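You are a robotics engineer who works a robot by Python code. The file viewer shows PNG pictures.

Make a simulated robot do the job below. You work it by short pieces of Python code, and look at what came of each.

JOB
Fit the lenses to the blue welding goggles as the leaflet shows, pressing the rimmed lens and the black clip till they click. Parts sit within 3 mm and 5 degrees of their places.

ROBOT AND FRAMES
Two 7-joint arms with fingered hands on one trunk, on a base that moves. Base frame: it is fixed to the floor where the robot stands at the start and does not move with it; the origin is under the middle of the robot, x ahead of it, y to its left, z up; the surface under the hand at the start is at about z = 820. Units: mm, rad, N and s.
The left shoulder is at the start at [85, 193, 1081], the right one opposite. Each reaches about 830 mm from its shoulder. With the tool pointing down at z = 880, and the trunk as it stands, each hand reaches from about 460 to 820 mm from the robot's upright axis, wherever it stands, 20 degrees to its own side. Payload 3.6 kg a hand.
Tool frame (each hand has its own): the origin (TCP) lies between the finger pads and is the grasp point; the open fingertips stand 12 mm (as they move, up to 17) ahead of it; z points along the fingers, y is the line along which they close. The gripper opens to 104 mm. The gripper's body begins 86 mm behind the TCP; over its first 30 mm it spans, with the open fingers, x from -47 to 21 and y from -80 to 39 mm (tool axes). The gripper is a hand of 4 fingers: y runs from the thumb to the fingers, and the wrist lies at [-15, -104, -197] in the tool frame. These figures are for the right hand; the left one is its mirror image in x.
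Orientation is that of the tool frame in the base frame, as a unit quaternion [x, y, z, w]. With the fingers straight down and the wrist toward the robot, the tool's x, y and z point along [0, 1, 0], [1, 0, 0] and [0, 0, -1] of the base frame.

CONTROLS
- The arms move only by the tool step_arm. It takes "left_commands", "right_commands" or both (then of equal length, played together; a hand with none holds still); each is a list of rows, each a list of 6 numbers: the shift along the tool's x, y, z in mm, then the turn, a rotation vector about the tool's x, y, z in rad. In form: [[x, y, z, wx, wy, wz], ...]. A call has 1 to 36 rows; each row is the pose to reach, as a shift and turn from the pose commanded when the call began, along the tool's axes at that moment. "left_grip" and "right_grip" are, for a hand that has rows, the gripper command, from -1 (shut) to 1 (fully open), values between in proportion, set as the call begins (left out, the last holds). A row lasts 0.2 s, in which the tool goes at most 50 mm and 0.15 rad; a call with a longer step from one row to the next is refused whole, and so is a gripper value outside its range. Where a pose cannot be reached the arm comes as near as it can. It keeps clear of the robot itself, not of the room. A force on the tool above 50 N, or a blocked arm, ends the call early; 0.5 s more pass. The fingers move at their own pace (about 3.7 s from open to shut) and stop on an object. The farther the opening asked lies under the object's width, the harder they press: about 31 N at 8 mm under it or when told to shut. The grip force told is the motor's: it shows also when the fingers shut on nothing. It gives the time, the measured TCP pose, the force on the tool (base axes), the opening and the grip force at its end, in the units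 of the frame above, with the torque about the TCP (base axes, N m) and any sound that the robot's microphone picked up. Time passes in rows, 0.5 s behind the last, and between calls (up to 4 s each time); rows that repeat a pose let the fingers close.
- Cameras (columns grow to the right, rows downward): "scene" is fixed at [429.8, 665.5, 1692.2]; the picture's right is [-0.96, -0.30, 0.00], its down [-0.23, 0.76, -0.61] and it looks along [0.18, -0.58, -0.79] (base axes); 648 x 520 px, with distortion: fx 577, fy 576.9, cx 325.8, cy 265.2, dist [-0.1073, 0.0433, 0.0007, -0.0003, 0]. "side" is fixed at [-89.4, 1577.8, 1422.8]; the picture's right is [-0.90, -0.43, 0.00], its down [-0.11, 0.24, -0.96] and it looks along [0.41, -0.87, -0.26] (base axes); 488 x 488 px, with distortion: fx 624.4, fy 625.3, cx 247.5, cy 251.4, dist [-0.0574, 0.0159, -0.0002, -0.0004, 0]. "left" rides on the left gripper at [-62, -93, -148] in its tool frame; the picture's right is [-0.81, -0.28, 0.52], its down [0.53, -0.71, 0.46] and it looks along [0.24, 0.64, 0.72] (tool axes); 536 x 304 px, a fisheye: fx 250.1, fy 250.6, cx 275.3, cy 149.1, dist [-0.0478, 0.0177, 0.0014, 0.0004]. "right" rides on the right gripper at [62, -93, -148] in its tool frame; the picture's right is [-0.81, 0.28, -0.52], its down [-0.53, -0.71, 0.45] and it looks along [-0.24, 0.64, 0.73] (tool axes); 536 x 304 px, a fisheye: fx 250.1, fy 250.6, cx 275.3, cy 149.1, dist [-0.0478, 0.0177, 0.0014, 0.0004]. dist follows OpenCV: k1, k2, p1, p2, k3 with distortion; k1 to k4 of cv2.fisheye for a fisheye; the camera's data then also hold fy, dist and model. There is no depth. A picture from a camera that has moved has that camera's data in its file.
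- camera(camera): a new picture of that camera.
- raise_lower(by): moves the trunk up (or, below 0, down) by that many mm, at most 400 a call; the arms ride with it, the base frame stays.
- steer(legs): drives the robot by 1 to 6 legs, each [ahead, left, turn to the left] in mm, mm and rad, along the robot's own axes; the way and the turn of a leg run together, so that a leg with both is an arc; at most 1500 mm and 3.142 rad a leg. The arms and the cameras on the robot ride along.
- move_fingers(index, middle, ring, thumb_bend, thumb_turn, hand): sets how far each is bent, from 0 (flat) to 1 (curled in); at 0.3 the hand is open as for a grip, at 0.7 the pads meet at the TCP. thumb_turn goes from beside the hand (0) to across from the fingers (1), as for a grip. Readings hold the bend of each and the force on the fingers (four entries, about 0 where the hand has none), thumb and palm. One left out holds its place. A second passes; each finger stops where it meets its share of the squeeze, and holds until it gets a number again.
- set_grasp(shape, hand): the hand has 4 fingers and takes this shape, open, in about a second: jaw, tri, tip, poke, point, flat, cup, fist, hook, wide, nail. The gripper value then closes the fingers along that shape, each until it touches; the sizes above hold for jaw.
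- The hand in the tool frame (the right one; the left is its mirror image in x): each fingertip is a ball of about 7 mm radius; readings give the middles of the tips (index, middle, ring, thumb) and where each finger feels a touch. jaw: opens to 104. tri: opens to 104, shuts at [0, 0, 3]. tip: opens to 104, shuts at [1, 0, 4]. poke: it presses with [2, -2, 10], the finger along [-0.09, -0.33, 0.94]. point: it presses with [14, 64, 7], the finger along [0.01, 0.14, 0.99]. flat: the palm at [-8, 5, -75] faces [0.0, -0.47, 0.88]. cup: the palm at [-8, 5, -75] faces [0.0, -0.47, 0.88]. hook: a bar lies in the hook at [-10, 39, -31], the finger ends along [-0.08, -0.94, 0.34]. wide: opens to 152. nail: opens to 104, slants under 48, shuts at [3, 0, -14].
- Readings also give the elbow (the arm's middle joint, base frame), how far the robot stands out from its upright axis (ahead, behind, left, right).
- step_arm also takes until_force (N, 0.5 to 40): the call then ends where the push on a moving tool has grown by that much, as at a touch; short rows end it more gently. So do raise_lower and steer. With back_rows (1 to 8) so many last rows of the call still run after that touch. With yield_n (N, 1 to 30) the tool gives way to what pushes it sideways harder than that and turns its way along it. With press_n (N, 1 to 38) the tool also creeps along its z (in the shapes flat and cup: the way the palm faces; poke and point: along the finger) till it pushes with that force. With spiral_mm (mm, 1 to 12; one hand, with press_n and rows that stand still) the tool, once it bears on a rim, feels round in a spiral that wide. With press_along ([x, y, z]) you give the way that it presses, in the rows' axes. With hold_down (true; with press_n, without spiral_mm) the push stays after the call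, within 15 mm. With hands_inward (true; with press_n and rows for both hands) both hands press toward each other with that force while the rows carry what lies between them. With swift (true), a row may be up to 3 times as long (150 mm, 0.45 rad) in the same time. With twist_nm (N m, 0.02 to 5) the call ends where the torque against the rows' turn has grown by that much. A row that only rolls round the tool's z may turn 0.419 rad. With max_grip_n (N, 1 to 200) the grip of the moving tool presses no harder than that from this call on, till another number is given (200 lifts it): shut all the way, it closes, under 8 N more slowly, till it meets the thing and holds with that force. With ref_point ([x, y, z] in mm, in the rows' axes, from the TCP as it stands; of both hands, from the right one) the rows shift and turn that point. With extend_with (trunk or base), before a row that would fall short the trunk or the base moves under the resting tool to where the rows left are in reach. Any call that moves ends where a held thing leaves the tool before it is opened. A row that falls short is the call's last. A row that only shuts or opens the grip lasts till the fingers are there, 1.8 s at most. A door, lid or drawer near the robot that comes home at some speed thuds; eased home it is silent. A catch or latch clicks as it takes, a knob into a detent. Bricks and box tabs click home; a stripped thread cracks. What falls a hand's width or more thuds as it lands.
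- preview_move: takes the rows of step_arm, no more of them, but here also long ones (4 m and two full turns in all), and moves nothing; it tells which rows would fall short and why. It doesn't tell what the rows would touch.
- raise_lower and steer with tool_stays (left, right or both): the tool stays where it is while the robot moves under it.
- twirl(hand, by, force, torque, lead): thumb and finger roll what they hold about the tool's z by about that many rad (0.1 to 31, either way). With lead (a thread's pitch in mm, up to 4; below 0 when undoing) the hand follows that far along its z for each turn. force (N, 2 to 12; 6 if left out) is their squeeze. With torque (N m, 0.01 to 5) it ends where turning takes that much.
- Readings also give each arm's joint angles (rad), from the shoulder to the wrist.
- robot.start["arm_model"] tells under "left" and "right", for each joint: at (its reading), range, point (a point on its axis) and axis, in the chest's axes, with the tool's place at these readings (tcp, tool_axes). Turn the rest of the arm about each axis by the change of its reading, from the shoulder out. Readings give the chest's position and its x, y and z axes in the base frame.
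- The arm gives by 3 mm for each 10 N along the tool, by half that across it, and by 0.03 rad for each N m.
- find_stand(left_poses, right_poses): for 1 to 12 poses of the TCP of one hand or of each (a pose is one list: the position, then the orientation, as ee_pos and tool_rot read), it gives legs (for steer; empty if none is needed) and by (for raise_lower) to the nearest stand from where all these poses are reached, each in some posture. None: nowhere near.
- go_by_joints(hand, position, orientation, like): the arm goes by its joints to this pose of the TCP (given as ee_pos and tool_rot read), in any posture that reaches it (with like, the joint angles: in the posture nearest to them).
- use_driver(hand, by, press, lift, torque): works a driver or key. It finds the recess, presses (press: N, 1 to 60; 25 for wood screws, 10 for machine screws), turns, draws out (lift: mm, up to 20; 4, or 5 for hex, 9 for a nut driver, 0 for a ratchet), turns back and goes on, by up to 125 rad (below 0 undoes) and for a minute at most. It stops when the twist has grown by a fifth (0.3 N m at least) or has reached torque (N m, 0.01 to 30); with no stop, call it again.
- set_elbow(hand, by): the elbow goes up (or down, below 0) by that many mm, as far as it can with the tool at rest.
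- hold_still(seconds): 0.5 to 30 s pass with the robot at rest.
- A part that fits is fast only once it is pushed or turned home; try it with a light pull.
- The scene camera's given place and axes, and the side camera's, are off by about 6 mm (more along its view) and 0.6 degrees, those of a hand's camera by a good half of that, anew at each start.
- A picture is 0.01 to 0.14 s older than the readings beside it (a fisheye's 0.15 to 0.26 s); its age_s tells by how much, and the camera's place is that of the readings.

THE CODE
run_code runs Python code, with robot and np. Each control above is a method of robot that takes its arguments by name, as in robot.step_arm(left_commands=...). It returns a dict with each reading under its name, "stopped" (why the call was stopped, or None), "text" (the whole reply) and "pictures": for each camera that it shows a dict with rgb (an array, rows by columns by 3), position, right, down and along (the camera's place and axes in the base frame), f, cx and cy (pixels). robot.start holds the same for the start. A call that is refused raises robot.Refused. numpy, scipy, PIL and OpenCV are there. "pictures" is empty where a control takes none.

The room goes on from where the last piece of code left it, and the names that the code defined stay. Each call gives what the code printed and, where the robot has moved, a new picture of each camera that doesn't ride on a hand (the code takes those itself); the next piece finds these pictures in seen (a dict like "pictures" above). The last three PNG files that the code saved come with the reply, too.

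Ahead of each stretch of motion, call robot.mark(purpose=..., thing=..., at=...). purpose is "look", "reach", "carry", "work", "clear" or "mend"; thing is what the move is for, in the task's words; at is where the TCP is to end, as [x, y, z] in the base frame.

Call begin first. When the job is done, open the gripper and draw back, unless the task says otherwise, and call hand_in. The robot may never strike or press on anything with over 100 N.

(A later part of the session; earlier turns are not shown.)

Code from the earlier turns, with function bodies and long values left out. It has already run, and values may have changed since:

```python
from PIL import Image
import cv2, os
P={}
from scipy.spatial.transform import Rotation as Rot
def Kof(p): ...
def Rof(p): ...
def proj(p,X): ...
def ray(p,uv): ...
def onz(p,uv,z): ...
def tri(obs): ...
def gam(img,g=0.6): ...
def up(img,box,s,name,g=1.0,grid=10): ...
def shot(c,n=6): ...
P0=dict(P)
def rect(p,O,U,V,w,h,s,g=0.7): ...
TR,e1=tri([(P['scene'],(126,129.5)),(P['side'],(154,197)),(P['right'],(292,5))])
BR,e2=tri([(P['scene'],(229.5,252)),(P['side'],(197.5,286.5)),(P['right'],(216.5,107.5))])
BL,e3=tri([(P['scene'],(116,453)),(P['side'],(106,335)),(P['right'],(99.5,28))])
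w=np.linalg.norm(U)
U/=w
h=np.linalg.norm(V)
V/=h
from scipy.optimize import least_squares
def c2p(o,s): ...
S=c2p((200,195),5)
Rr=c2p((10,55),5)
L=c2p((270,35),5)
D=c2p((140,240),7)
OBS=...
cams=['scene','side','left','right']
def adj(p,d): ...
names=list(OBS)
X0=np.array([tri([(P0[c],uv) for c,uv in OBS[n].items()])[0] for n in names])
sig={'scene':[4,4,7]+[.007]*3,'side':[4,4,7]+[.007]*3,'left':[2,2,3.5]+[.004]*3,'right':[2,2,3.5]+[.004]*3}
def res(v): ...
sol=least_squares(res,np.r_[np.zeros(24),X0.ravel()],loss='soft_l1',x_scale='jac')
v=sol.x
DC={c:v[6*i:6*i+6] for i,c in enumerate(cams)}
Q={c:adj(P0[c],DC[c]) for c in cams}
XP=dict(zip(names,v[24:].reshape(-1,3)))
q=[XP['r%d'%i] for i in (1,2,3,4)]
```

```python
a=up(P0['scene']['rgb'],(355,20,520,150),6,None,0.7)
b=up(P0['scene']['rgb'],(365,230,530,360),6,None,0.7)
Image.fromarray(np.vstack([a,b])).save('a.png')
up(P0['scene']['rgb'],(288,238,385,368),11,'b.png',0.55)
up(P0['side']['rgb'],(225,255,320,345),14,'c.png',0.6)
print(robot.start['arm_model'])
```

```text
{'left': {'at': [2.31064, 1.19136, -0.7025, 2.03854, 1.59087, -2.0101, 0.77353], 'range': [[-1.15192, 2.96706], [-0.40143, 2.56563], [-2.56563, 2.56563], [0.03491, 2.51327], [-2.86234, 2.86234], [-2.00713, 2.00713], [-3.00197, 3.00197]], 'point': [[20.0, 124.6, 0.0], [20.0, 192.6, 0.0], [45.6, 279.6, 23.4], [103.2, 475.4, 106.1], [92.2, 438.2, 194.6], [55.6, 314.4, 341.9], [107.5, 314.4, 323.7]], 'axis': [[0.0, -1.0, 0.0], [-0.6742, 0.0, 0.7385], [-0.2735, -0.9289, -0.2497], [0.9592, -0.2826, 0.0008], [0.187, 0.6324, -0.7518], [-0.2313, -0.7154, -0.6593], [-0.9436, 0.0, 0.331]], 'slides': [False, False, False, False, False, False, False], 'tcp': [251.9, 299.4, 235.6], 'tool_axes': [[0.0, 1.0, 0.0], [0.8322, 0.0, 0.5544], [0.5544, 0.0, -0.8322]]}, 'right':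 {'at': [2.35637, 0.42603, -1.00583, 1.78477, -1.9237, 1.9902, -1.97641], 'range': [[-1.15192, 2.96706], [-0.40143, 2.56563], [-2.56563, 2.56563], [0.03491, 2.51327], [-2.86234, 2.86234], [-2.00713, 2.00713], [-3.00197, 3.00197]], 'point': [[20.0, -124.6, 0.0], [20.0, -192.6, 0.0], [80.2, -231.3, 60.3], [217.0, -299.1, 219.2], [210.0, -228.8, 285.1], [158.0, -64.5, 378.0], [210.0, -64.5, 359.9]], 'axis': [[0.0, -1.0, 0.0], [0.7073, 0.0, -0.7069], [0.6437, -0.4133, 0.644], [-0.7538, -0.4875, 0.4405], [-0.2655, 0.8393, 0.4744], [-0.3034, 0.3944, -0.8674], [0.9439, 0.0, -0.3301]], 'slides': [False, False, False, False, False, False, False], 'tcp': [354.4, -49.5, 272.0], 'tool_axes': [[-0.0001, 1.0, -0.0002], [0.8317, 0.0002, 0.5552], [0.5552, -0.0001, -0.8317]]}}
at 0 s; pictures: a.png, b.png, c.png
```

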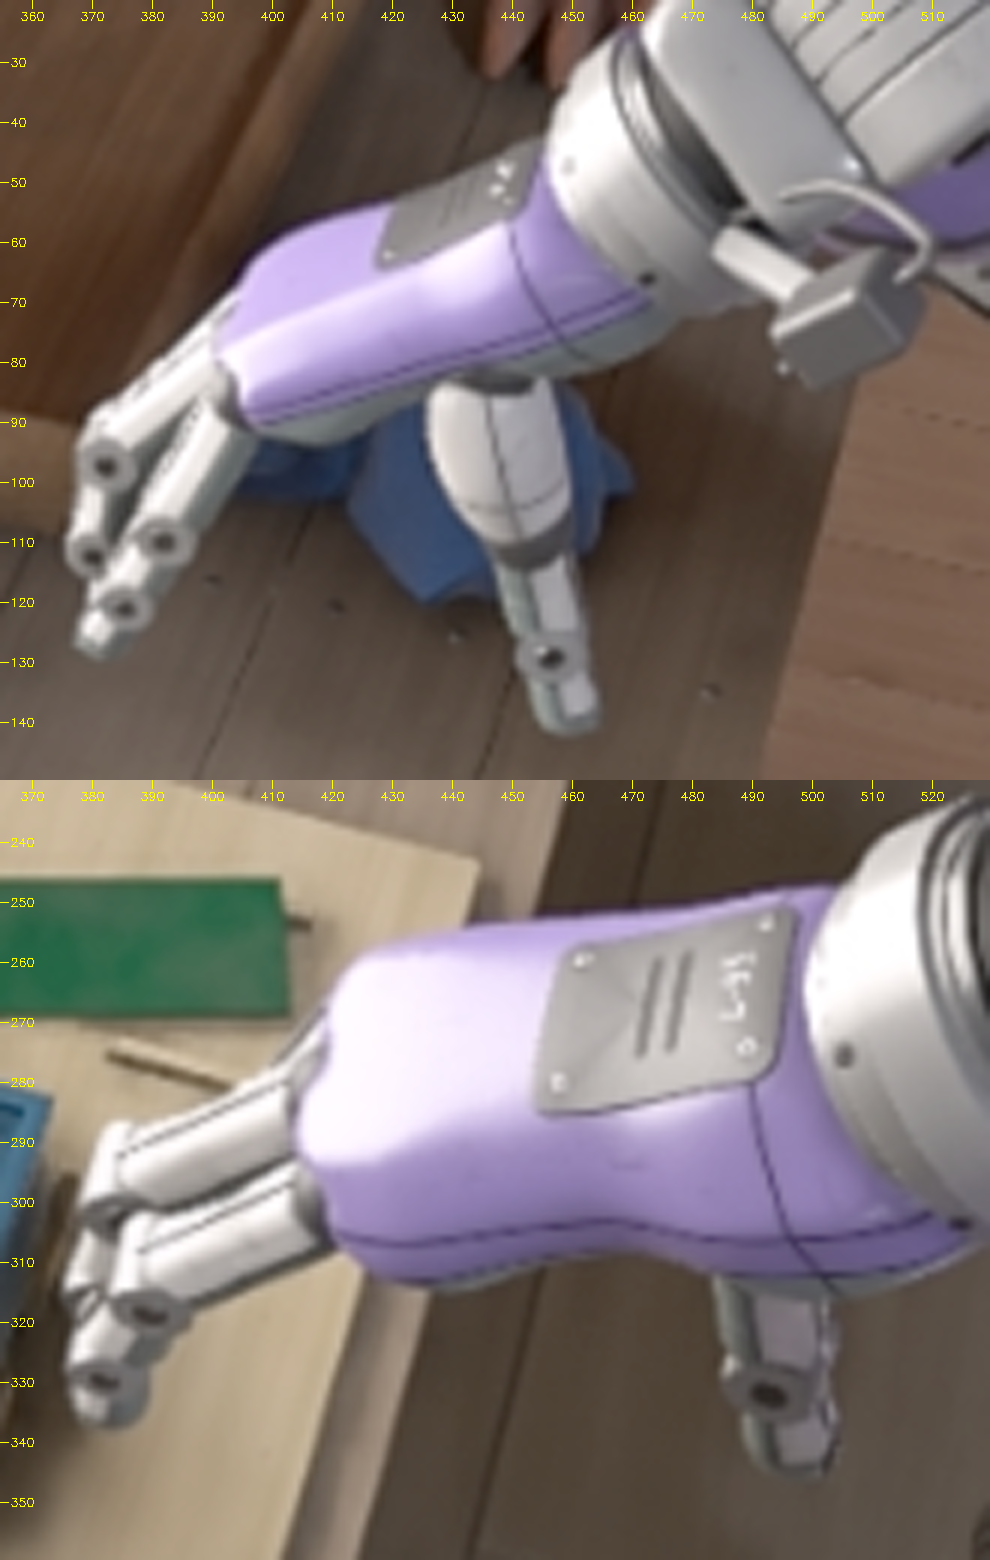

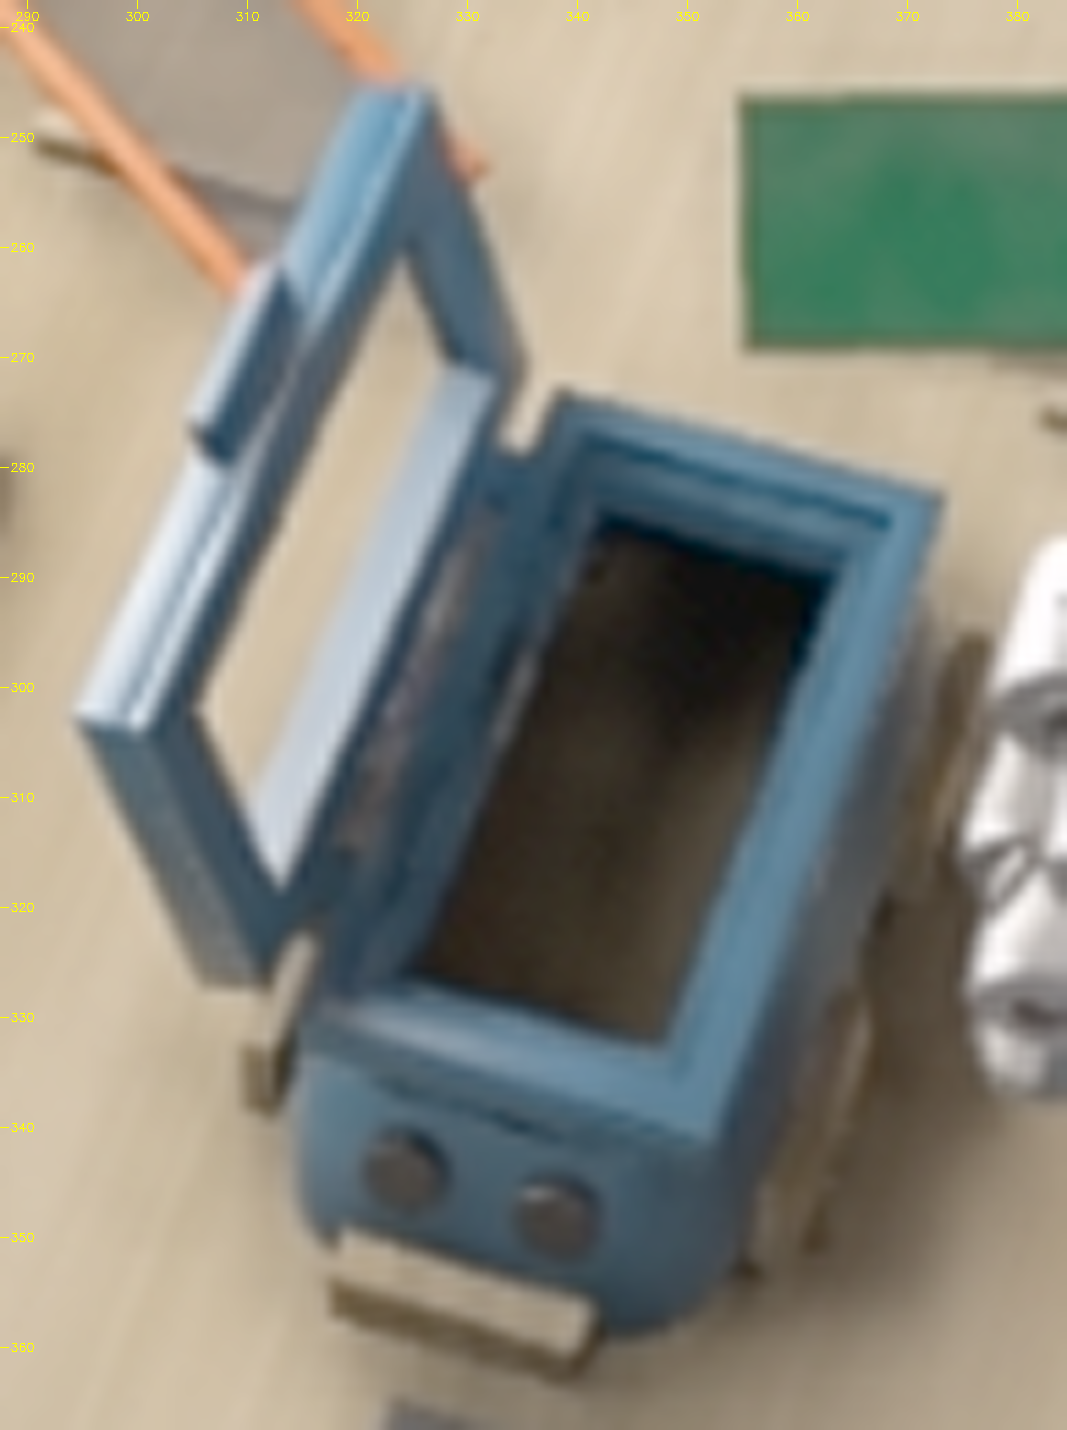

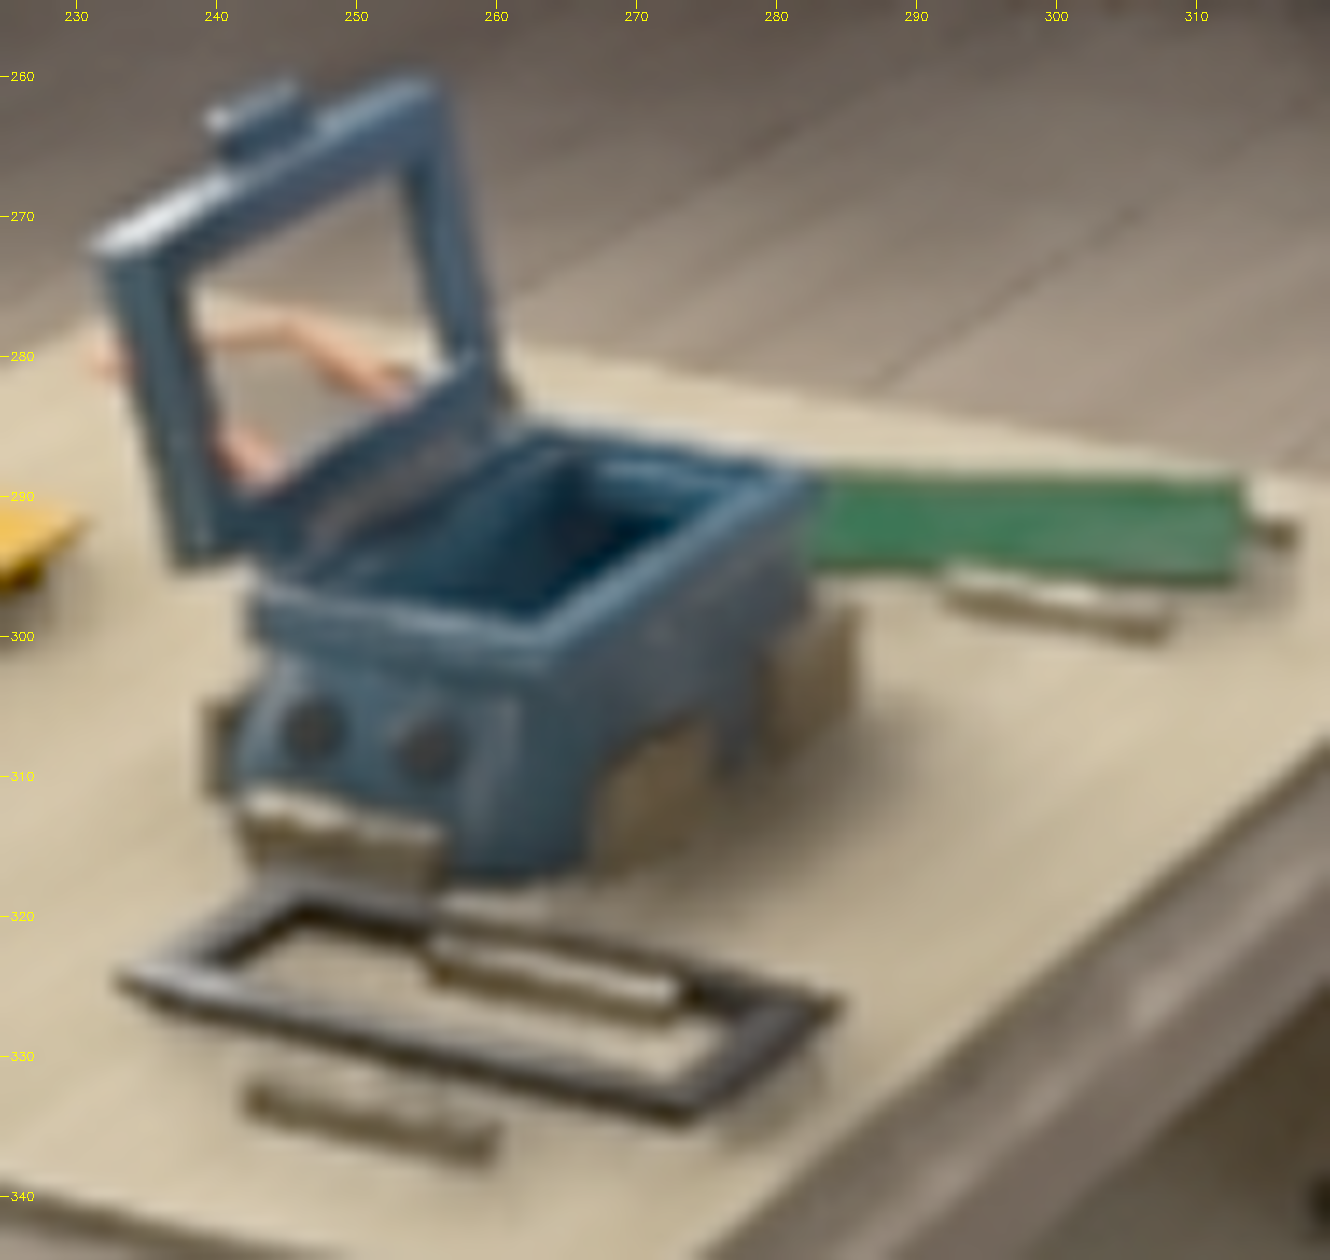

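```python
st=robot.start
def pose(r,h): return np.array(r[h+'_ee_pos'],float),Rot.from_quat(r[h+'_tool_rot']).as_matrix()
def tips(r,h):
    p,R=pose(r,h); return p+np.array(r[h+'_fingertips'])@R.T
print(st['right_tool_rot'],st['right_ee_pos'])
def draw(im,p,box,s,X,col=(255,0,0),closed=True,n=12):
    X=np.asarray(X,float); 
    if closed: X=np.vstack([X,X[:1]])
    pts=np.vstack([np.linspace(X[i],X[i+1],n) for i in range(len(X)-1)])
    uv=(proj(p,pts)-box[:2]+.5)*s-.5
    cv2.polylines(im,[np.round(uv*16).astype(np.int32)],False,col,1,cv2.LINE_AA,4)
def ball(im,p,box,s,c,r=7,col=(255,0,0)):
    d=c-p['position']; d/=np.linalg.norm(d); a=np.cross(d,[0.3,0.2,1]); a/=np.linalg.norm(a); b=np.cross(d,a)
    t=np.linspace(0,2*np.pi,24); draw(im,p,box,s,c+r*(np.cos(t)[:,None]*a+np.sin(t)[:,None]*b),col,n=2)
ims=[]
for box,h in [((355,60,475,150),'right'),((365,265,515,355),'left')]:
    im=up(P0['scene']['rgb'],box,8,None,0.7)
    for t in tips(st,h): ball(im,Q['scene'],np.array(box),8,t)
    ims.append(im)
ims[0]=np.pad(ims[0],((0,0),(0,240),(0,0)))
Image.fromarray(np.vstack(ims)).save('a.png')
ims=[]
for box,h in [((225,90,375,295),'right'),((175,90,325,295),'left')]:
    im=up(P0[h]['rgb'],box,5,None,0.6)
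    for t in tips(st,h): ball(im,Q[h],np.array(box),5,t); ball(im,P0[h],np.array(box),5,t,col=(0,255,0))
    ims.append(im)
Image.fromarray(np.hstack(ims)).save('b.png')
p,R=pose(st,'right')
def ontool(uv,x):
    v=ray(Q['scene'],uv)[0]@R; o=(Q['scene']['position']-p)@R
    return o+v*(x-o[0])/v[0]
C=c2p((355,20),6)
print('PIP',ontool(C(163,541),19),'DIP',ontool(C(125,608),16),'base',ontool(C(228,415),15),'thIP',ontool(C(551,657),9))
print('mid PIP',ontool(C(105,466),-3),'DIP',ontool(C(92,556),-3))
```

```text
[0.707, 0.707, 0.001, 0.001] [514.5, -49.2, 1122.7]
PIP [ 19.    45.04 -34.89] DIP [ 16.    53.81 -10.14] base [ 15.    32.71 -71.4 ] thIP [  9.   -52.14 -14.57]
mid PIP [ -3.    65.23 -37.45] DIP [-3.   67.06 -9.41]
at 0 s; pictures: a.png, b.png
```

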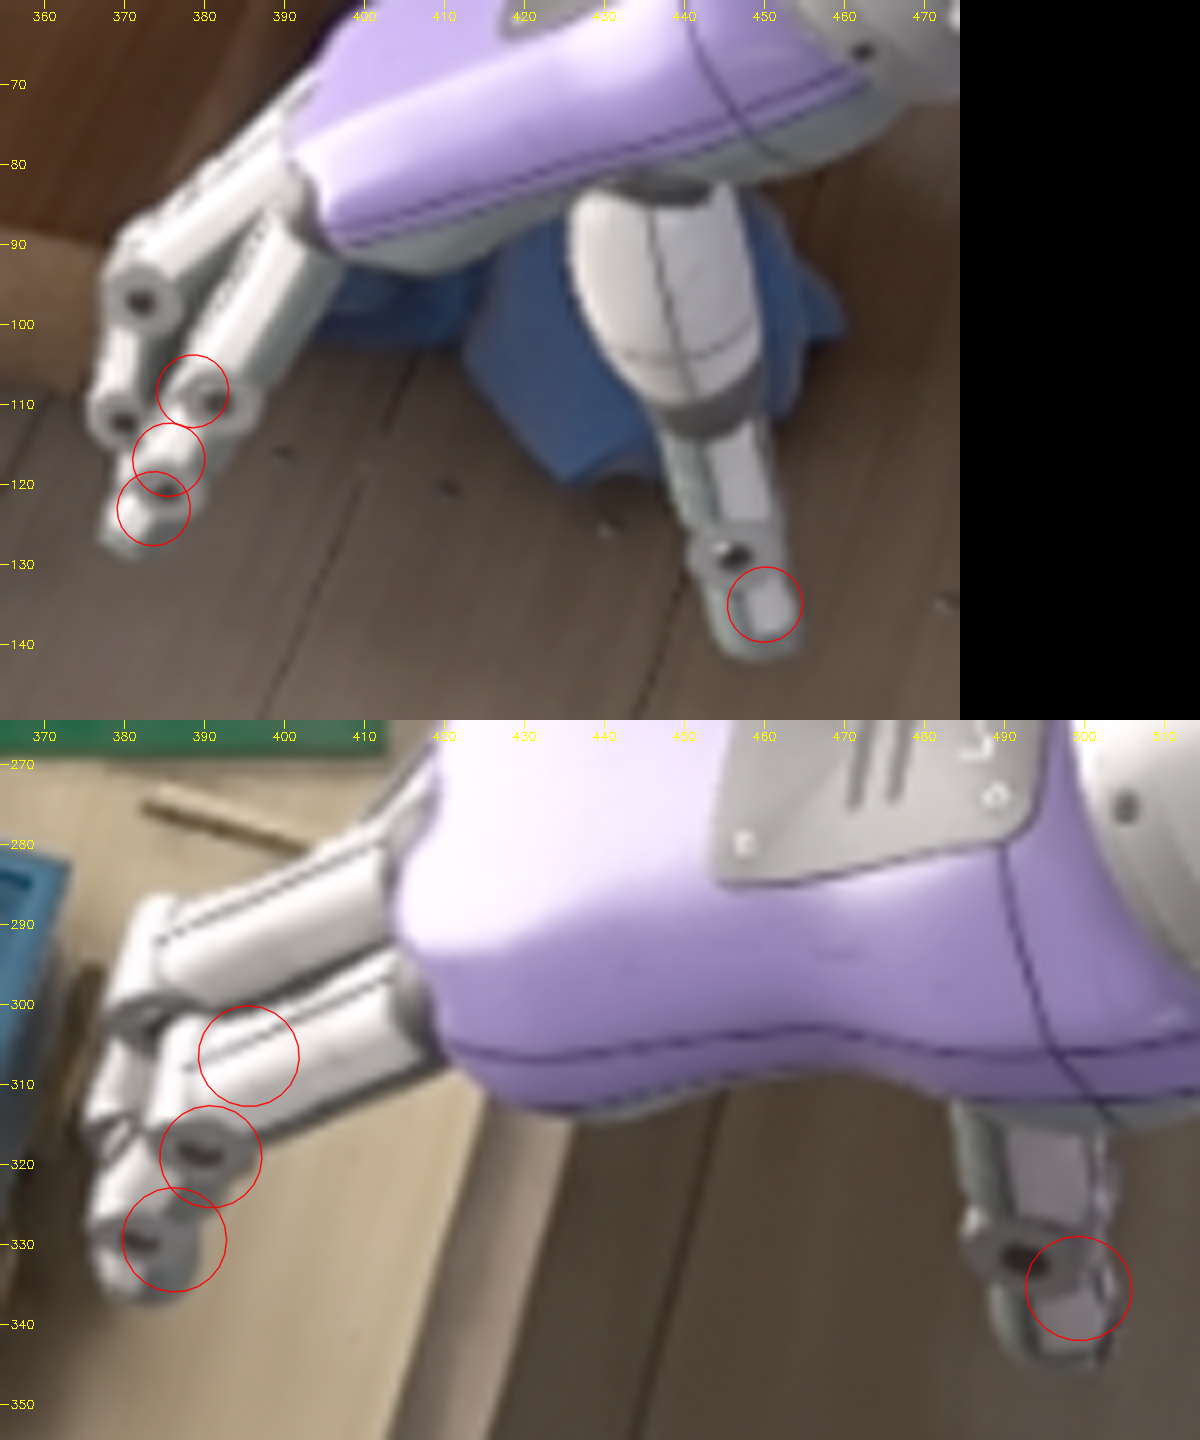

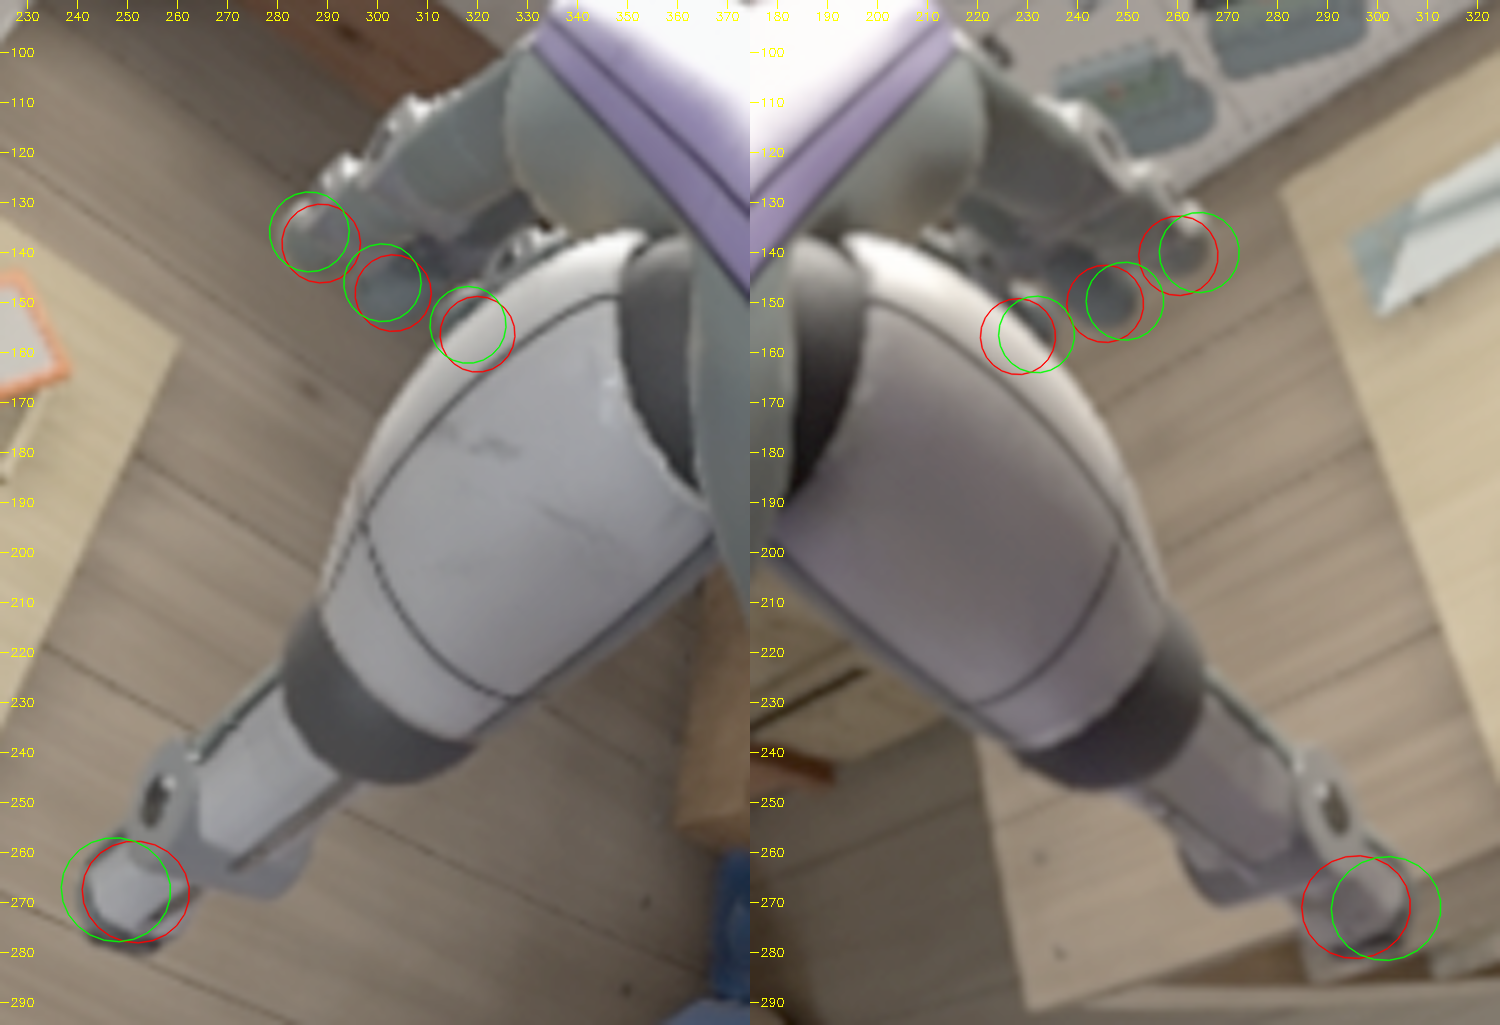

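```python
S2=c2p((288,238),11); D2=c2p((225,255),14)
def T(**k): 
    X,e=tri([(Q[c],uv) for c,uv in k.items()]); return X,np.round(e,1).tolist()
yawB=np.radians(-2.0); CB=np.array([564.4,130.4,872.3])
def Rz(a): return Rot.from_rotvec([0,0,a]).as_matrix()
def show(n,**k):
    X,e=T(**k); print(n,X,(X-CB)@Rz(yawB),e)
show('u top+',scene=S2(145,730),right=Rr(522,212),left=L(390,360))
show('u top-',scene=S2(432,92),right=Rr(812,420),left=L(647,203))
show('u bot+',scene=S2(262,985),right=Rr(496,343),left=L(453,472))
show('u bot-',scene=S2(530,368),right=Rr(750,540),left=L(692,325))
show('t bot+',scene=S2(203,982),side=D2(175,572))
show('t top+',scene=S2(76,715),side=D2(88,250),right=Rr(540,190))
show('w bot+',scene=S2(283,890),right=Rr(521,343),left=L(467,442))
show('w bot-',scene=S2(497,378),right=Rr(730,506),left=L(668,323))
show('tab+',scene=S2(192,432),right=Rr(640,248),left=L(478,268),side=D2(215,122))
show('tab-',scene=S2(280,268),right=Rr(714,300),left=L(543,232),side=D2(292,86))
show('pin+',scene=S2(345,835),right=Rr(541,396),left=L(515,437))
show('pin-',scene=S2(487,510),right=Rr(688,497),left=L(645,368))
show('rail g+ a',scene=S(916,400),right=Rr(762,833),left=L(892,442),side=D(1066,392))
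show('rail r- b',scene=S(638,170),right=Rr(1076,652),left=L(824,183))
show('rail k a',scene=S(648,1134),right=Rr(183,366),left=L(298,812),side=D(718,648))
show('rail k b',scene=S(797,1178),right=Rr(108,445),left=L(337,908),side=D(845,671))
def Rtool(yaw):
    c,s=np.cos(yaw),np.sin(yaw); return np.array([[-s,c,0],[c,s,0],[0,0,-1.]])
def rel(p0,R0,p,R): return np.r_[R0.T@(np.asarray(p)-p0),Rot.from_matrix(R0.T@R).as_rotvec()].tolist()
def prev(h,way,base=None):
    p0,R0=base or pose(st,h)
    rows=[rel(p0,R0,p,Rtool(np.radians(y))) for p,y in way]
    r=robot.preview_move(**{h+'_commands':rows}); print(h,r['text'])
prev('right',[((685,-12,900),51),((685,-12,845),51),((640,30,960),30),((550,130,930),-2),((564,130,888),-2),((620,130,950),-2),((540,130,890),-2),((531,-21,900),106),((531,-21,842),106),((564,130,930),-2)])
prev('left',[((690,277,900),-2),((690,277,845),-2),((564,130,930),-2),((564,130,898),-2),((516,261,900),-94),((516,261,842),-94),((564,130,930),-2)])
prev('left',[((685,-12,1000),-39),((685,-12,845),-39),((564,130,930),-92),((564,130,888),-92),((531,-21,900),-74),((531,-21,842),-74)])
```

```text
u top+ [620.36 189.93 937.69] [53.85 61.44 65.39] [[0.1, -0.1], [0.3, -0.4], [0.1, 0.4]]
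u top- [616.9   66.59 937.03] [ 54.69 -61.94  64.73] [[-0.7, -0.0], [-0.8, 0.1], [0.6, -0.3]]
u bot+ [604.92 189.9  877.36] [38.42 60.87  5.06] [[0.1, -0.3], [0.2, 0.1], [-0.3, 0.3]]
u bot- [599.41  68.46 877.34] [ 37.15 -60.68   5.04] [[-0.1, -0.3], [0.0, 0.0], [-0.1, 0.3]]
t bot+ [613.49 191.12 875.22] [46.94 62.39  2.92] [[0.2, -0.1], [-0.2, 0.0]]
t top+ [630.83 190.95 936.93] [64.27 62.83 64.63] [[-0.2, 0.5], [0.1, -0.2], [0.2, 0.1]]
w bot+ [605.88 178.64 886.96] [39.77 49.66 14.66] [[-0.5, -0.6], [-0.2, 0.0], [0.1, 0.5]]
w bot- [601.32  79.27 886.75] [ 38.68 -49.81  14.45] [[0.1, -0.0], [0.1, 0.2], [-0.3, -0.1]]
tab+ [627.6  143.58 948.05] [62.71 15.38 75.75] [[0.5, -1.0], [0.2, 0.1], [-1.0, 0.1], [0.2, 0.5]]
tab- [625.73 112.73 947.99] [ 61.91 -15.52  75.69] [[-0.4, -0.5], [-0.5, 0.6], [-0.6, -0.5], [0.3, 0.3]]
pin+ [600.   161.51 878.89] [34.5  32.33  6.59] [[0.6, -0.5], [0.8, -0.7], [-0.2, 1.0]]
pin- [598.97  95.81 874.47] [ 35.75 -33.36   2.17] [[-0.4, -0.1], [-0.5, 1.0], [-0.3, -0.6]]
rail g+ a [524.66  16.51 831.95] [ -35.74 -115.21  -40.35] [[-0.4, -1.3], [-0.5, -0.3], [-0.3, 0.1], [0.5, 0.5]]
rail r- b [653.61 -58.63 833.5 ] [  95.75 -185.8   -38.8 ] [[0.0, -0.3], [-0.0, 0.2], [-0.2, 0.1]]
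rail k a [534.84 317.5  831.42] [-36.07 185.96 -40.88] [[1.0, -0.8], [0.7, -0.6], [-0.8, 0.3], [0.3, 0.5]]
rail k b [487.49 318.8  833.02] [-83.44 185.6  -39.28] [[0.5, -0.9], [0.2, 0.2], [-0.5, 0.5], [-0.4, 0.1]]
right right hand would fall short: row 1, 2, 3, 8, 9, 10 (row 1: joint 7 at its end (1 is at the shoulder); short by 47.0 mm and 0.157 rad; another posture of the arm reaches the last pose; with extend_with the robot looks for a place from which the rows are in reach)
right fingertips at the last pose, as now bent (base frame): [[621.0, 134.0, 926.0], [622.0, 117.0, 925.0], [621.0, 100.0, 929.0], [504.0, 132.0, 928.0]]
left every row is in reach
left fingertips at the last pose, as now bent (base frame): [[623.0, 122.0, 928.0], [624.0, 139.0, 927.0], [626.0, 156.0, 931.0], [506.0, 132.0, 928.0]]
left every row is in reach
left fingertips at the last pose, as now bent (base frame): [[543.0, -79.0, 840.0], [559.0, -75.0, 839.0], [576.0, -71.0, 843.0], [516.0, 35.0, 840.0]]
at 0 s; pictures: scene, side
```

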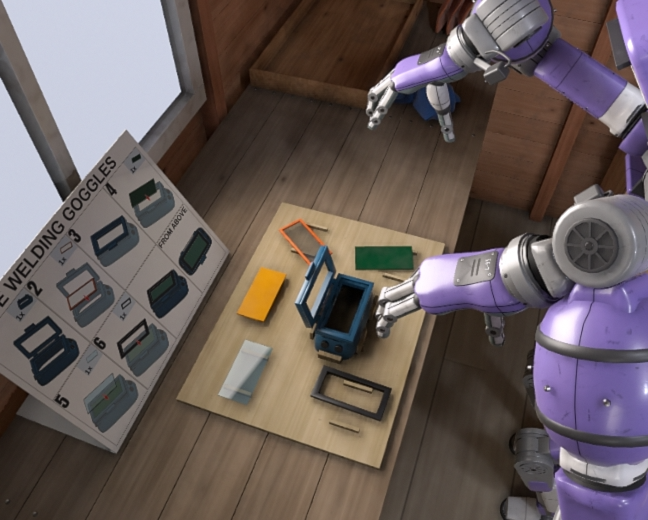

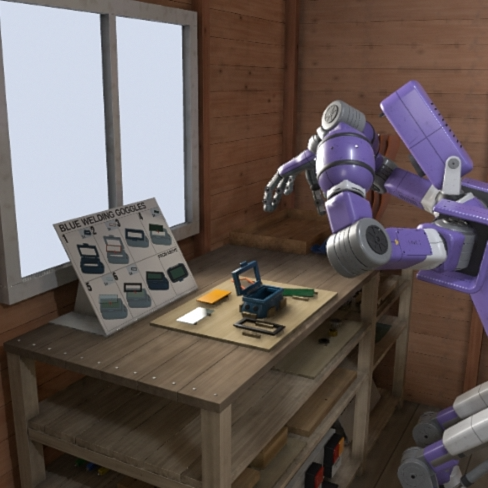

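```python
from scipy.ndimage import map_coordinates, gaussian_filter
# plate: [x,y,z(top),rx,ry,yaw(long axis),L,W,t]
def plateR(m): return Rot.from_rotvec([m[3],m[4],0]).as_matrix()@Rz(m[5])
def corners(m,dz=0,grow=0):
    a,b=m[6]/2+grow,m[7]/2+grow
    return np.asarray(m[:3])+np.array([[a,-b,dz],[a,b,dz],[-a,b,dz],[-a,-b,dz]])@plateR(m).T
def sil(m,p,i):
    n=plateR(m)@np.array([[1,0,0],[0,1,0],[-1,0,0],[0,-1,0]][i],float); c=corners(m)
    if n@(p['position']-c[i])>0: c=corners(m,-m[8])
    return c[i],c[(i+1)%4]
def findedge(p,A,B,rng=2.5,step=2.0,lim=(0.1,0.9),minG=3,mask=None):
    img=p['rgbf']; n=max(3,int(np.linalg.norm(np.diff(proj(p,[A,B]),axis=0))*(lim[1]-lim[0])/step))
    ts=np.linspace(*lim,n); X=A+(B-A)*ts[:,None]; uv=proj(p,X); tg=proj(p,X+(B-A)*.01)-uv; tg/=np.linalg.norm(tg,axis=1,keepdims=True)
    out=[]; s=np.arange(-rng-1,rng+1.01,0.1)
    if 'spl' not in p:
        from scipy.ndimage import spline_filter
        p['spl']=[spline_filter(gaussian_filter(img[...,k],0.6)) for k in range(3)]
    for u,t in zip(uv,tg):
        if not(4<u[0]<img.shape[1]-4 and 4<u[1]<img.shape[0]-4): continue
        if mask is not None and mask[int(u[1]),int(u[0])]: continue
        nn=np.array([-t[1],t[0]])
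        pts=u+s[:,None,None]*nn+np.array([-1,0,1.])[None,:,None]*t
        pr=np.stack([map_coordinates(c,[pts[...,1],pts[...,0]],order=3,prefilter=False).mean(1) for c in p['spl']],1)
        g=np.linalg.norm(np.gradient(pr,0.1,axis=0),axis=1); k=10+np.argmax(g[10:-10])
        if g[k]>minG and 10<k<len(s)-11: out.append(u+s[k]*nn)
    return np.array(out).reshape(-1,2)
def camray(p,uv): return ray(p,uv)@Rof(p).T
def lineres(q,cr,A,B):
    n=np.cross(A-q['position'],B-q['position']); n/=np.linalg.norm(n)
    return q['f']*(cr@Rof(q))@n
M={'g':np.array([531.2,-20.9,832.3,-0.11,-0.01,np.radians(16.2),107,50,3]),
   'y':np.array([719.9,124.7,837.2,0,0,np.radians(88),107,50,3]),
   'c':np.array([690.5,276.8,836.8,0,0,np.radians(88),107,50,1.5]),
   'k':np.array([516.6,261.6,833.3,0,0,np.radians(-4.3),116.4,57.2,1.5]),
   'r':np.array([684.2,-12.3,838.2,0,0,np.radians(-37.8),107,51,4]),
   'm':np.array([605,128.4,825,0,0,np.radians(88),460,340,5])}
def overlay(q,box,s,Ms,name=None,g=0.7):
    im=up(q['rgb'],box,s,None,g)
    for m in Ms:
        draw(im,q,np.array(box),s,corners(m)); 
        if m[8]>0: draw(im,q,np.array(box),s,corners(m,-m[8]),(0,255,255))
    if name: Image.fromarray(im).save(name)
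    return im
VIEWS=[(c,P0[c],'gyckrm',None) for c in cams]
def BA(VIEWS,M,DC,rng=2.0,verbose=True):
    meas=[]
    for vi,(c,p,objs,mask) in enumerate(VIEWS):
        q=adj(p,DC[c])
        for k in objs:
            for i in range(4):
                uv=findedge(q,*sil(M[k],q,i),rng=rng,step=2 if k!='m' else 8,mask=mask)
                if k=='m' and np.allclose(sil(M[k],q,i)[0],corners(M[k],-M[k][8])[i]): continue
                if len(uv)>2: meas.append((vi,k,i,camray(p,uv)))
    ks=list(M); M0={k:M[k].copy() for k in ks}
    def unpack(v): return {c:v[6*i:6*i+6] for i,c in enumerate(cams)},{k:v[24+9*i:33+9*i] for i,k in enumerate(ks)}
    def res(v,split=False):
        dc,m=unpack(v); qs=[adj(p,dc[c]) for c,p,_,_ in VIEWS]
        r=[lineres(qs[vi],cr,*sil(m[k],qs[vi],i))/0.25 for vi,k,i,cr in meas]
        if split: return r
        for c in cams: r+= [dc[c]/sig[c]/2]*16
        for k in ks: r.append([(m[k][8]-T0[k])/0.7])
        for k in 'yckm': r+=[m[k][3:5]/0.004]*16
        return np.concatenate(r)
    v0=np.r_[np.concatenate([DC[c] for c in cams]),np.concatenate([M[k] for k in ks])]
    s=least_squares(res,v0,loss='cauchy',x_scale='jac',max_nfev=25)
    dc,m=unpack(s.x)
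    if verbose:
        for c in cams: print(c,dc[c][:3],np.degrees(dc[c][3:]))
        for k in ks: print(k,m[k][:3],np.degrees(m[k][3:6]),m[k][6:])
        print('median abs px',np.median(np.abs(np.concatenate(res(s.x,True))))*.25)
    return dc,m
T0={k:M[k][8] for k in M}
import time; t=time.time()
DC,M=BA(VIEWS,M,DC); print(time.time()-t)
Q={c:adj(P0[c],DC[c]) for c in cams}
overlay(Q['scene'],(200,195,440,450),5,M.values(),'a.png');overlay(Q['right'],(10,55,260,290),5,M.values(),'b.png');
```

```text
scene [ 0.78 -1.22 14.98] [ 0.21 -0.2   0.48]
side [-2.05  1.04 -7.39] [-0.04 -0.45 -0.23]
left [ 3.14 -0.69 -1.72] [-0.04  0.16 -0.09]
right [-1.36 -1.74 -3.21] [ 0.05 -0.24  0.18]
g [531.2 -20.9 832.3] [-6.3  -0.57 16.2 ] [107.  50.   3.]
y [719.9 124.7 837.2] [ 0. -0. 88.] [107.  50.   3.]
c [690.5 276.8 836.8] [ 0. -0. 88.] [107.   50.    1.5]
k [516.6 261.6 833.3] [-0.  -0.  -4.3] [116.4  57.2   1.5]
r [684.2 -12.3 838.2] [  0.    0.  -37.8] [107.  51.   4.]
m [605.  128.4 825. ] [ 0. -0. 88.] [460.   344.01   5.  ]
median abs px 0.49136188553196436
1.939265489578247
at 0 s; pictures: a.png, b.png
```

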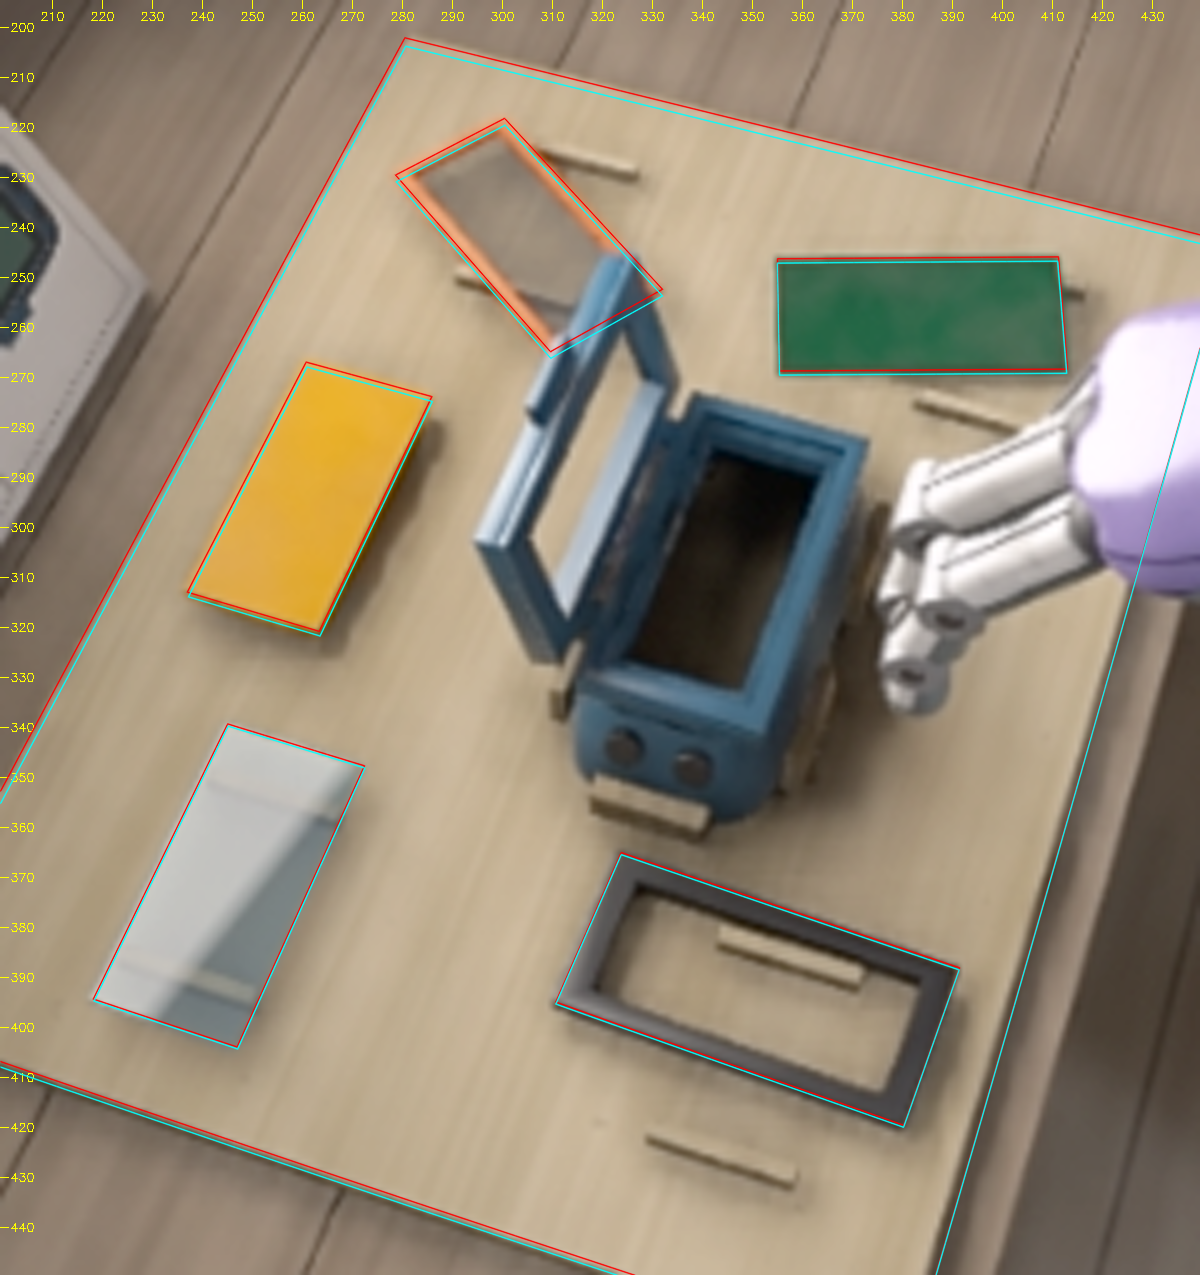

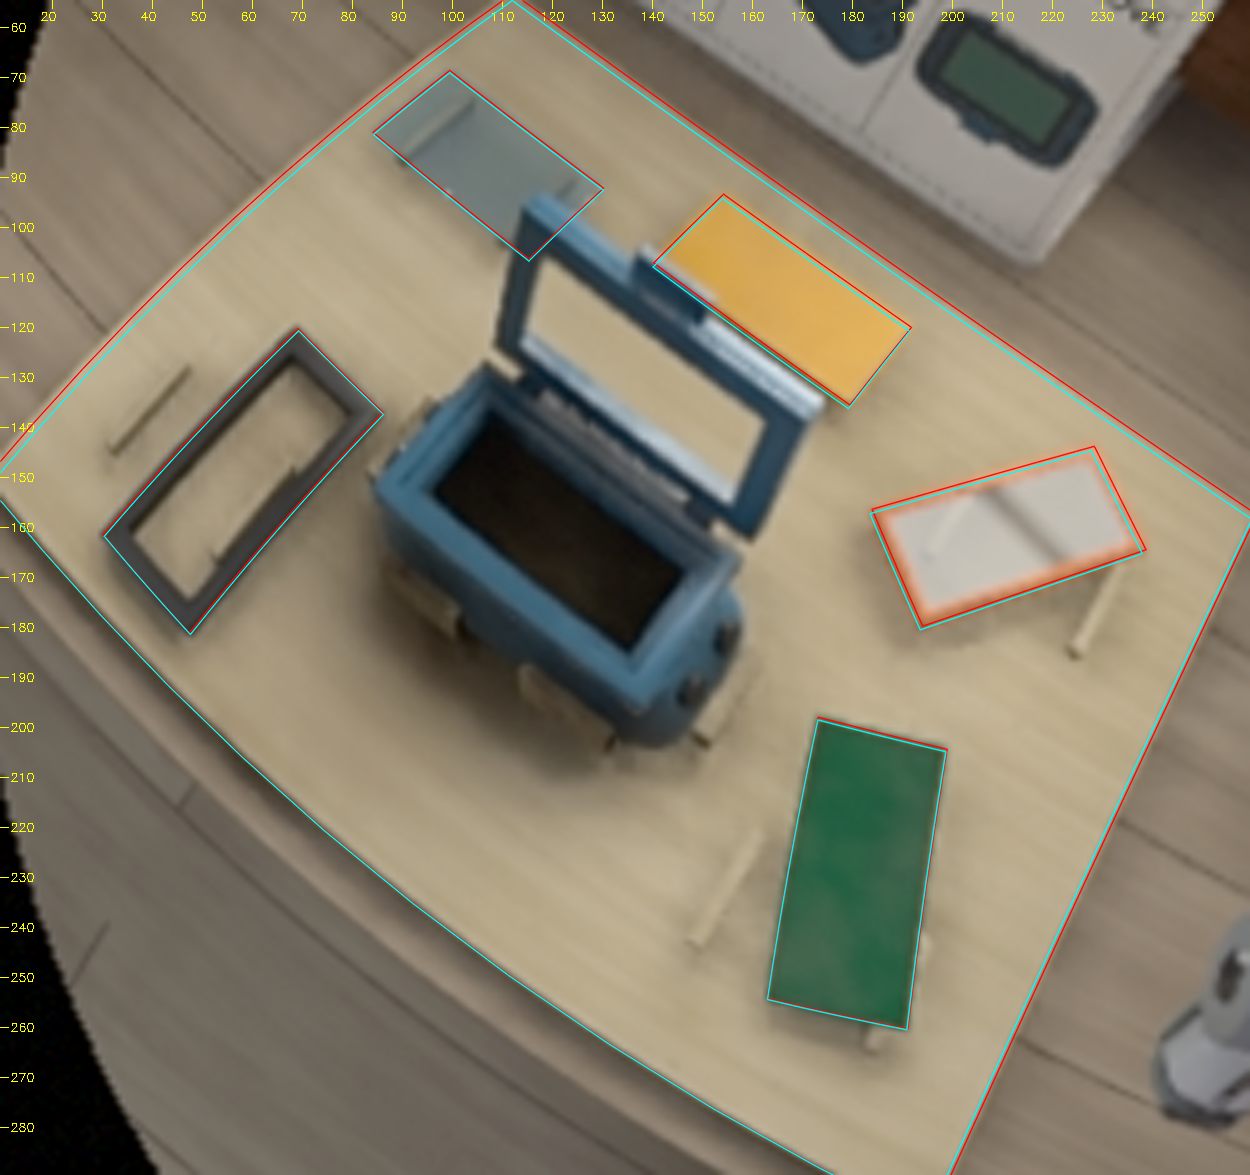

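```python
from scipy.ndimage import spline_filter
COL={'r':(1,-1,0),'k':(-1,-1,-1),'g':(-1,0.5,0),'y':(1,0,-1),'c':(-1,0,1),'m':(1,1,-1),'b':(-1,0,1),'l':(-1,0,1)}
def findedge(p,A,B,inside,col,rng=2.5,step=2.0,lim=(0.1,0.9),minG=3,mask=None):
    img=p['rgbf']; n=max(3,int(np.linalg.norm(np.diff(proj(p,[A,B]),axis=0))*(lim[1]-lim[0])/step))
    ts=np.linspace(*lim,n); X=A+(B-A)*ts[:,None]; uv=proj(p,X); tg=proj(p,X+(B-A)*.01)-uv; tg/=np.linalg.norm(tg,axis=1,keepdims=True)
    ins=proj(p,X+(inside-(A+B)/2)*.02)-uv
    out=[]; s=np.arange(-rng-1,rng+1.01,0.1)
    key=id(img)
    if key not in SPL: SPL[key]=(img,[spline_filter(gaussian_filter(img[...,k],0.5)) for k in range(3)])
    for u,t,w in zip(uv,tg,ins):
        if not(4<u[0]<img.shape[1]-4 and 4<u[1]<img.shape[0]-4): continue
        if mask is not None and mask[int(u[1]),int(u[0])]: continue
        nn=np.array([-t[1],t[0]]); nn*=np.sign(nn@w)
        pts=u+s[:,None,None]*nn+np.array([-1,0,1.])[None,:,None]*t
        pr=np.stack([map_coordinates(c,[pts[...,1],pts[...,0]],order=3,prefilter=False).mean(1) for c in SPL[key][1]],1)
        G=np.gradient(pr,0.1,axis=0); g=np.linalg.norm(G,axis=1); ok=G@np.array(col,float)>0
        c=[k for k in range(10,len(s)-10) if ok[k] and g[k]>=g[k-1] and g[k]>=g[k+1] and g[k]>minG]
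        if c: out.append(u+s[max(c,key=lambda k:g[k])]*nn)
    return np.array(out).reshape(-1,2)
SPL={}
def GN(fm,fp,v0,steps,it=12):
    v=v0.copy()
    for k in range(it):
        r=fm(v); rp=fp(v); c=max(1.0,6*0.6**k); w=1/np.sqrt(1+(r/c)**2)
        J=np.stack([np.r_[(fm(v+d)-r)*w,fp(v+d)-rp] for d in np.diag(steps)],1)
        dv=np.linalg.lstsq(J,-np.r_[r*w,rp],rcond=None)[0]*steps; v=v+dv
    return v,np.sqrt(np.diag(np.linalg.pinv(J.T@J)))*steps
PST=np.array([.01]*3+[1e-4]*3+[.01]*3)
def BA(VIEWS,M,DC,rng=2.0,verbose=True):
    meas=[]
    for vi,(c,p,objs,mask) in enumerate(VIEWS):
        q=adj(p,DC[c])
        for k in objs:
            for i in range(4):
                if k=='m' and np.allclose(sil(M[k],q,i)[0],corners(M[k],-M[k][8])[i]): continue
                A,B=sil(M[k],q,i)
                uv=findedge(q,A,B,M[k][:3]+[0,0,(A[2]+B[2])/2-M[k][2]],COL[k],rng=rng if k!='m' else 3.5,step=2 if k!='m' else 8,mask=mask)
                if len(uv)>2: meas.append((vi,k,i,camray(p,uv)))
    ks=list(M); M0={k:M[k].copy() for k in ks}
    def unpack(v): return {c:v[6*i:6*i+6] for i,c in enumerate(cams)},{k:v[24+9*i:33+9*i] for i,k in enumerate(ks)}
    def fm(v):
        dc,m=unpack(v); qs=[adj(p,dc[c]) for c,p,_,_ in VIEWS]
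        return np.concatenate([lineres(qs[vi],cr,*sil(m[k],qs[vi],i))/0.25 for vi,k,i,cr in meas])
    def fp(v):
        dc,m=unpack(v); r=[dc[c]/sig[c]*3 for c in cams]
        for k in ks: r.append([(m[k][8]-T0[k])/0.2]); r.append((m[k]-M0[k])/PST/1000)
        for k in 'yckm': 
            if k in m: r.append(m[k][3:5]/0.001)
        return np.concatenate(r)
    v0=np.r_[np.concatenate([DC[c] for c in cams]),np.concatenate([M[k] for k in ks])]
    v,sd=GN(fm,fp,v0,np.r_[np.tile(PST[:6],4),np.tile(PST,len(ks))],it=8)
    dc,m=unpack(v)
    if verbose:
        for c in cams: print(c,dc[c][:3],np.degrees(dc[c][3:]))
        for k in ks: print(k,m[k][:3],np.degrees(m[k][3:6]),m[k][6:])
        print('median abs px',np.median(np.abs(fm(v)))*.25)
    return dc,m
M['m'][7]=340
t=time.time();DC,M=BA(VIEWS,M,DC); print(time.time()-t)
Q={c:adj(P0[c],DC[c]) for c in cams}
```

```text
scene [-0.61 -3.08  8.77] [ 0.09 -0.18  0.42]
side [-1.25  1.57 -4.87] [-0.07 -0.47 -0.26]
left [ 1.66  0.26 -1.61] [-0.06  0.3  -0.18]
right [-0.76 -1.65 -2.7 ] [ 0.05 -0.19  0.21]
g [531.85 -21.65 830.91] [-5.4  -0.01 16.08] [109.17  51.22   2.94]
y [722.52 124.59 836.27] [ 0.03  0.01 87.73] [107.36  50.66   2.74]
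c [692.41 278.18 835.53] [-0.01  0.01 87.83] [107.65  50.89   1.35]
k [517.41 262.68 830.54] [ 0.01 -0.02 -4.18] [119.39  60.12   1.85]
r [685.85 -13.09 838.83] [  2.54  -2.25 -37.52] [110.34  51.48   3.96]
m [607.68 128.96 823.79] [ 0.02 -0.05 87.84] [463.83 341.33   5.  ]
median abs px 0.11930257270985023
4.755684852600098
at 0 s; pictures: none, as the robot has not moved
```

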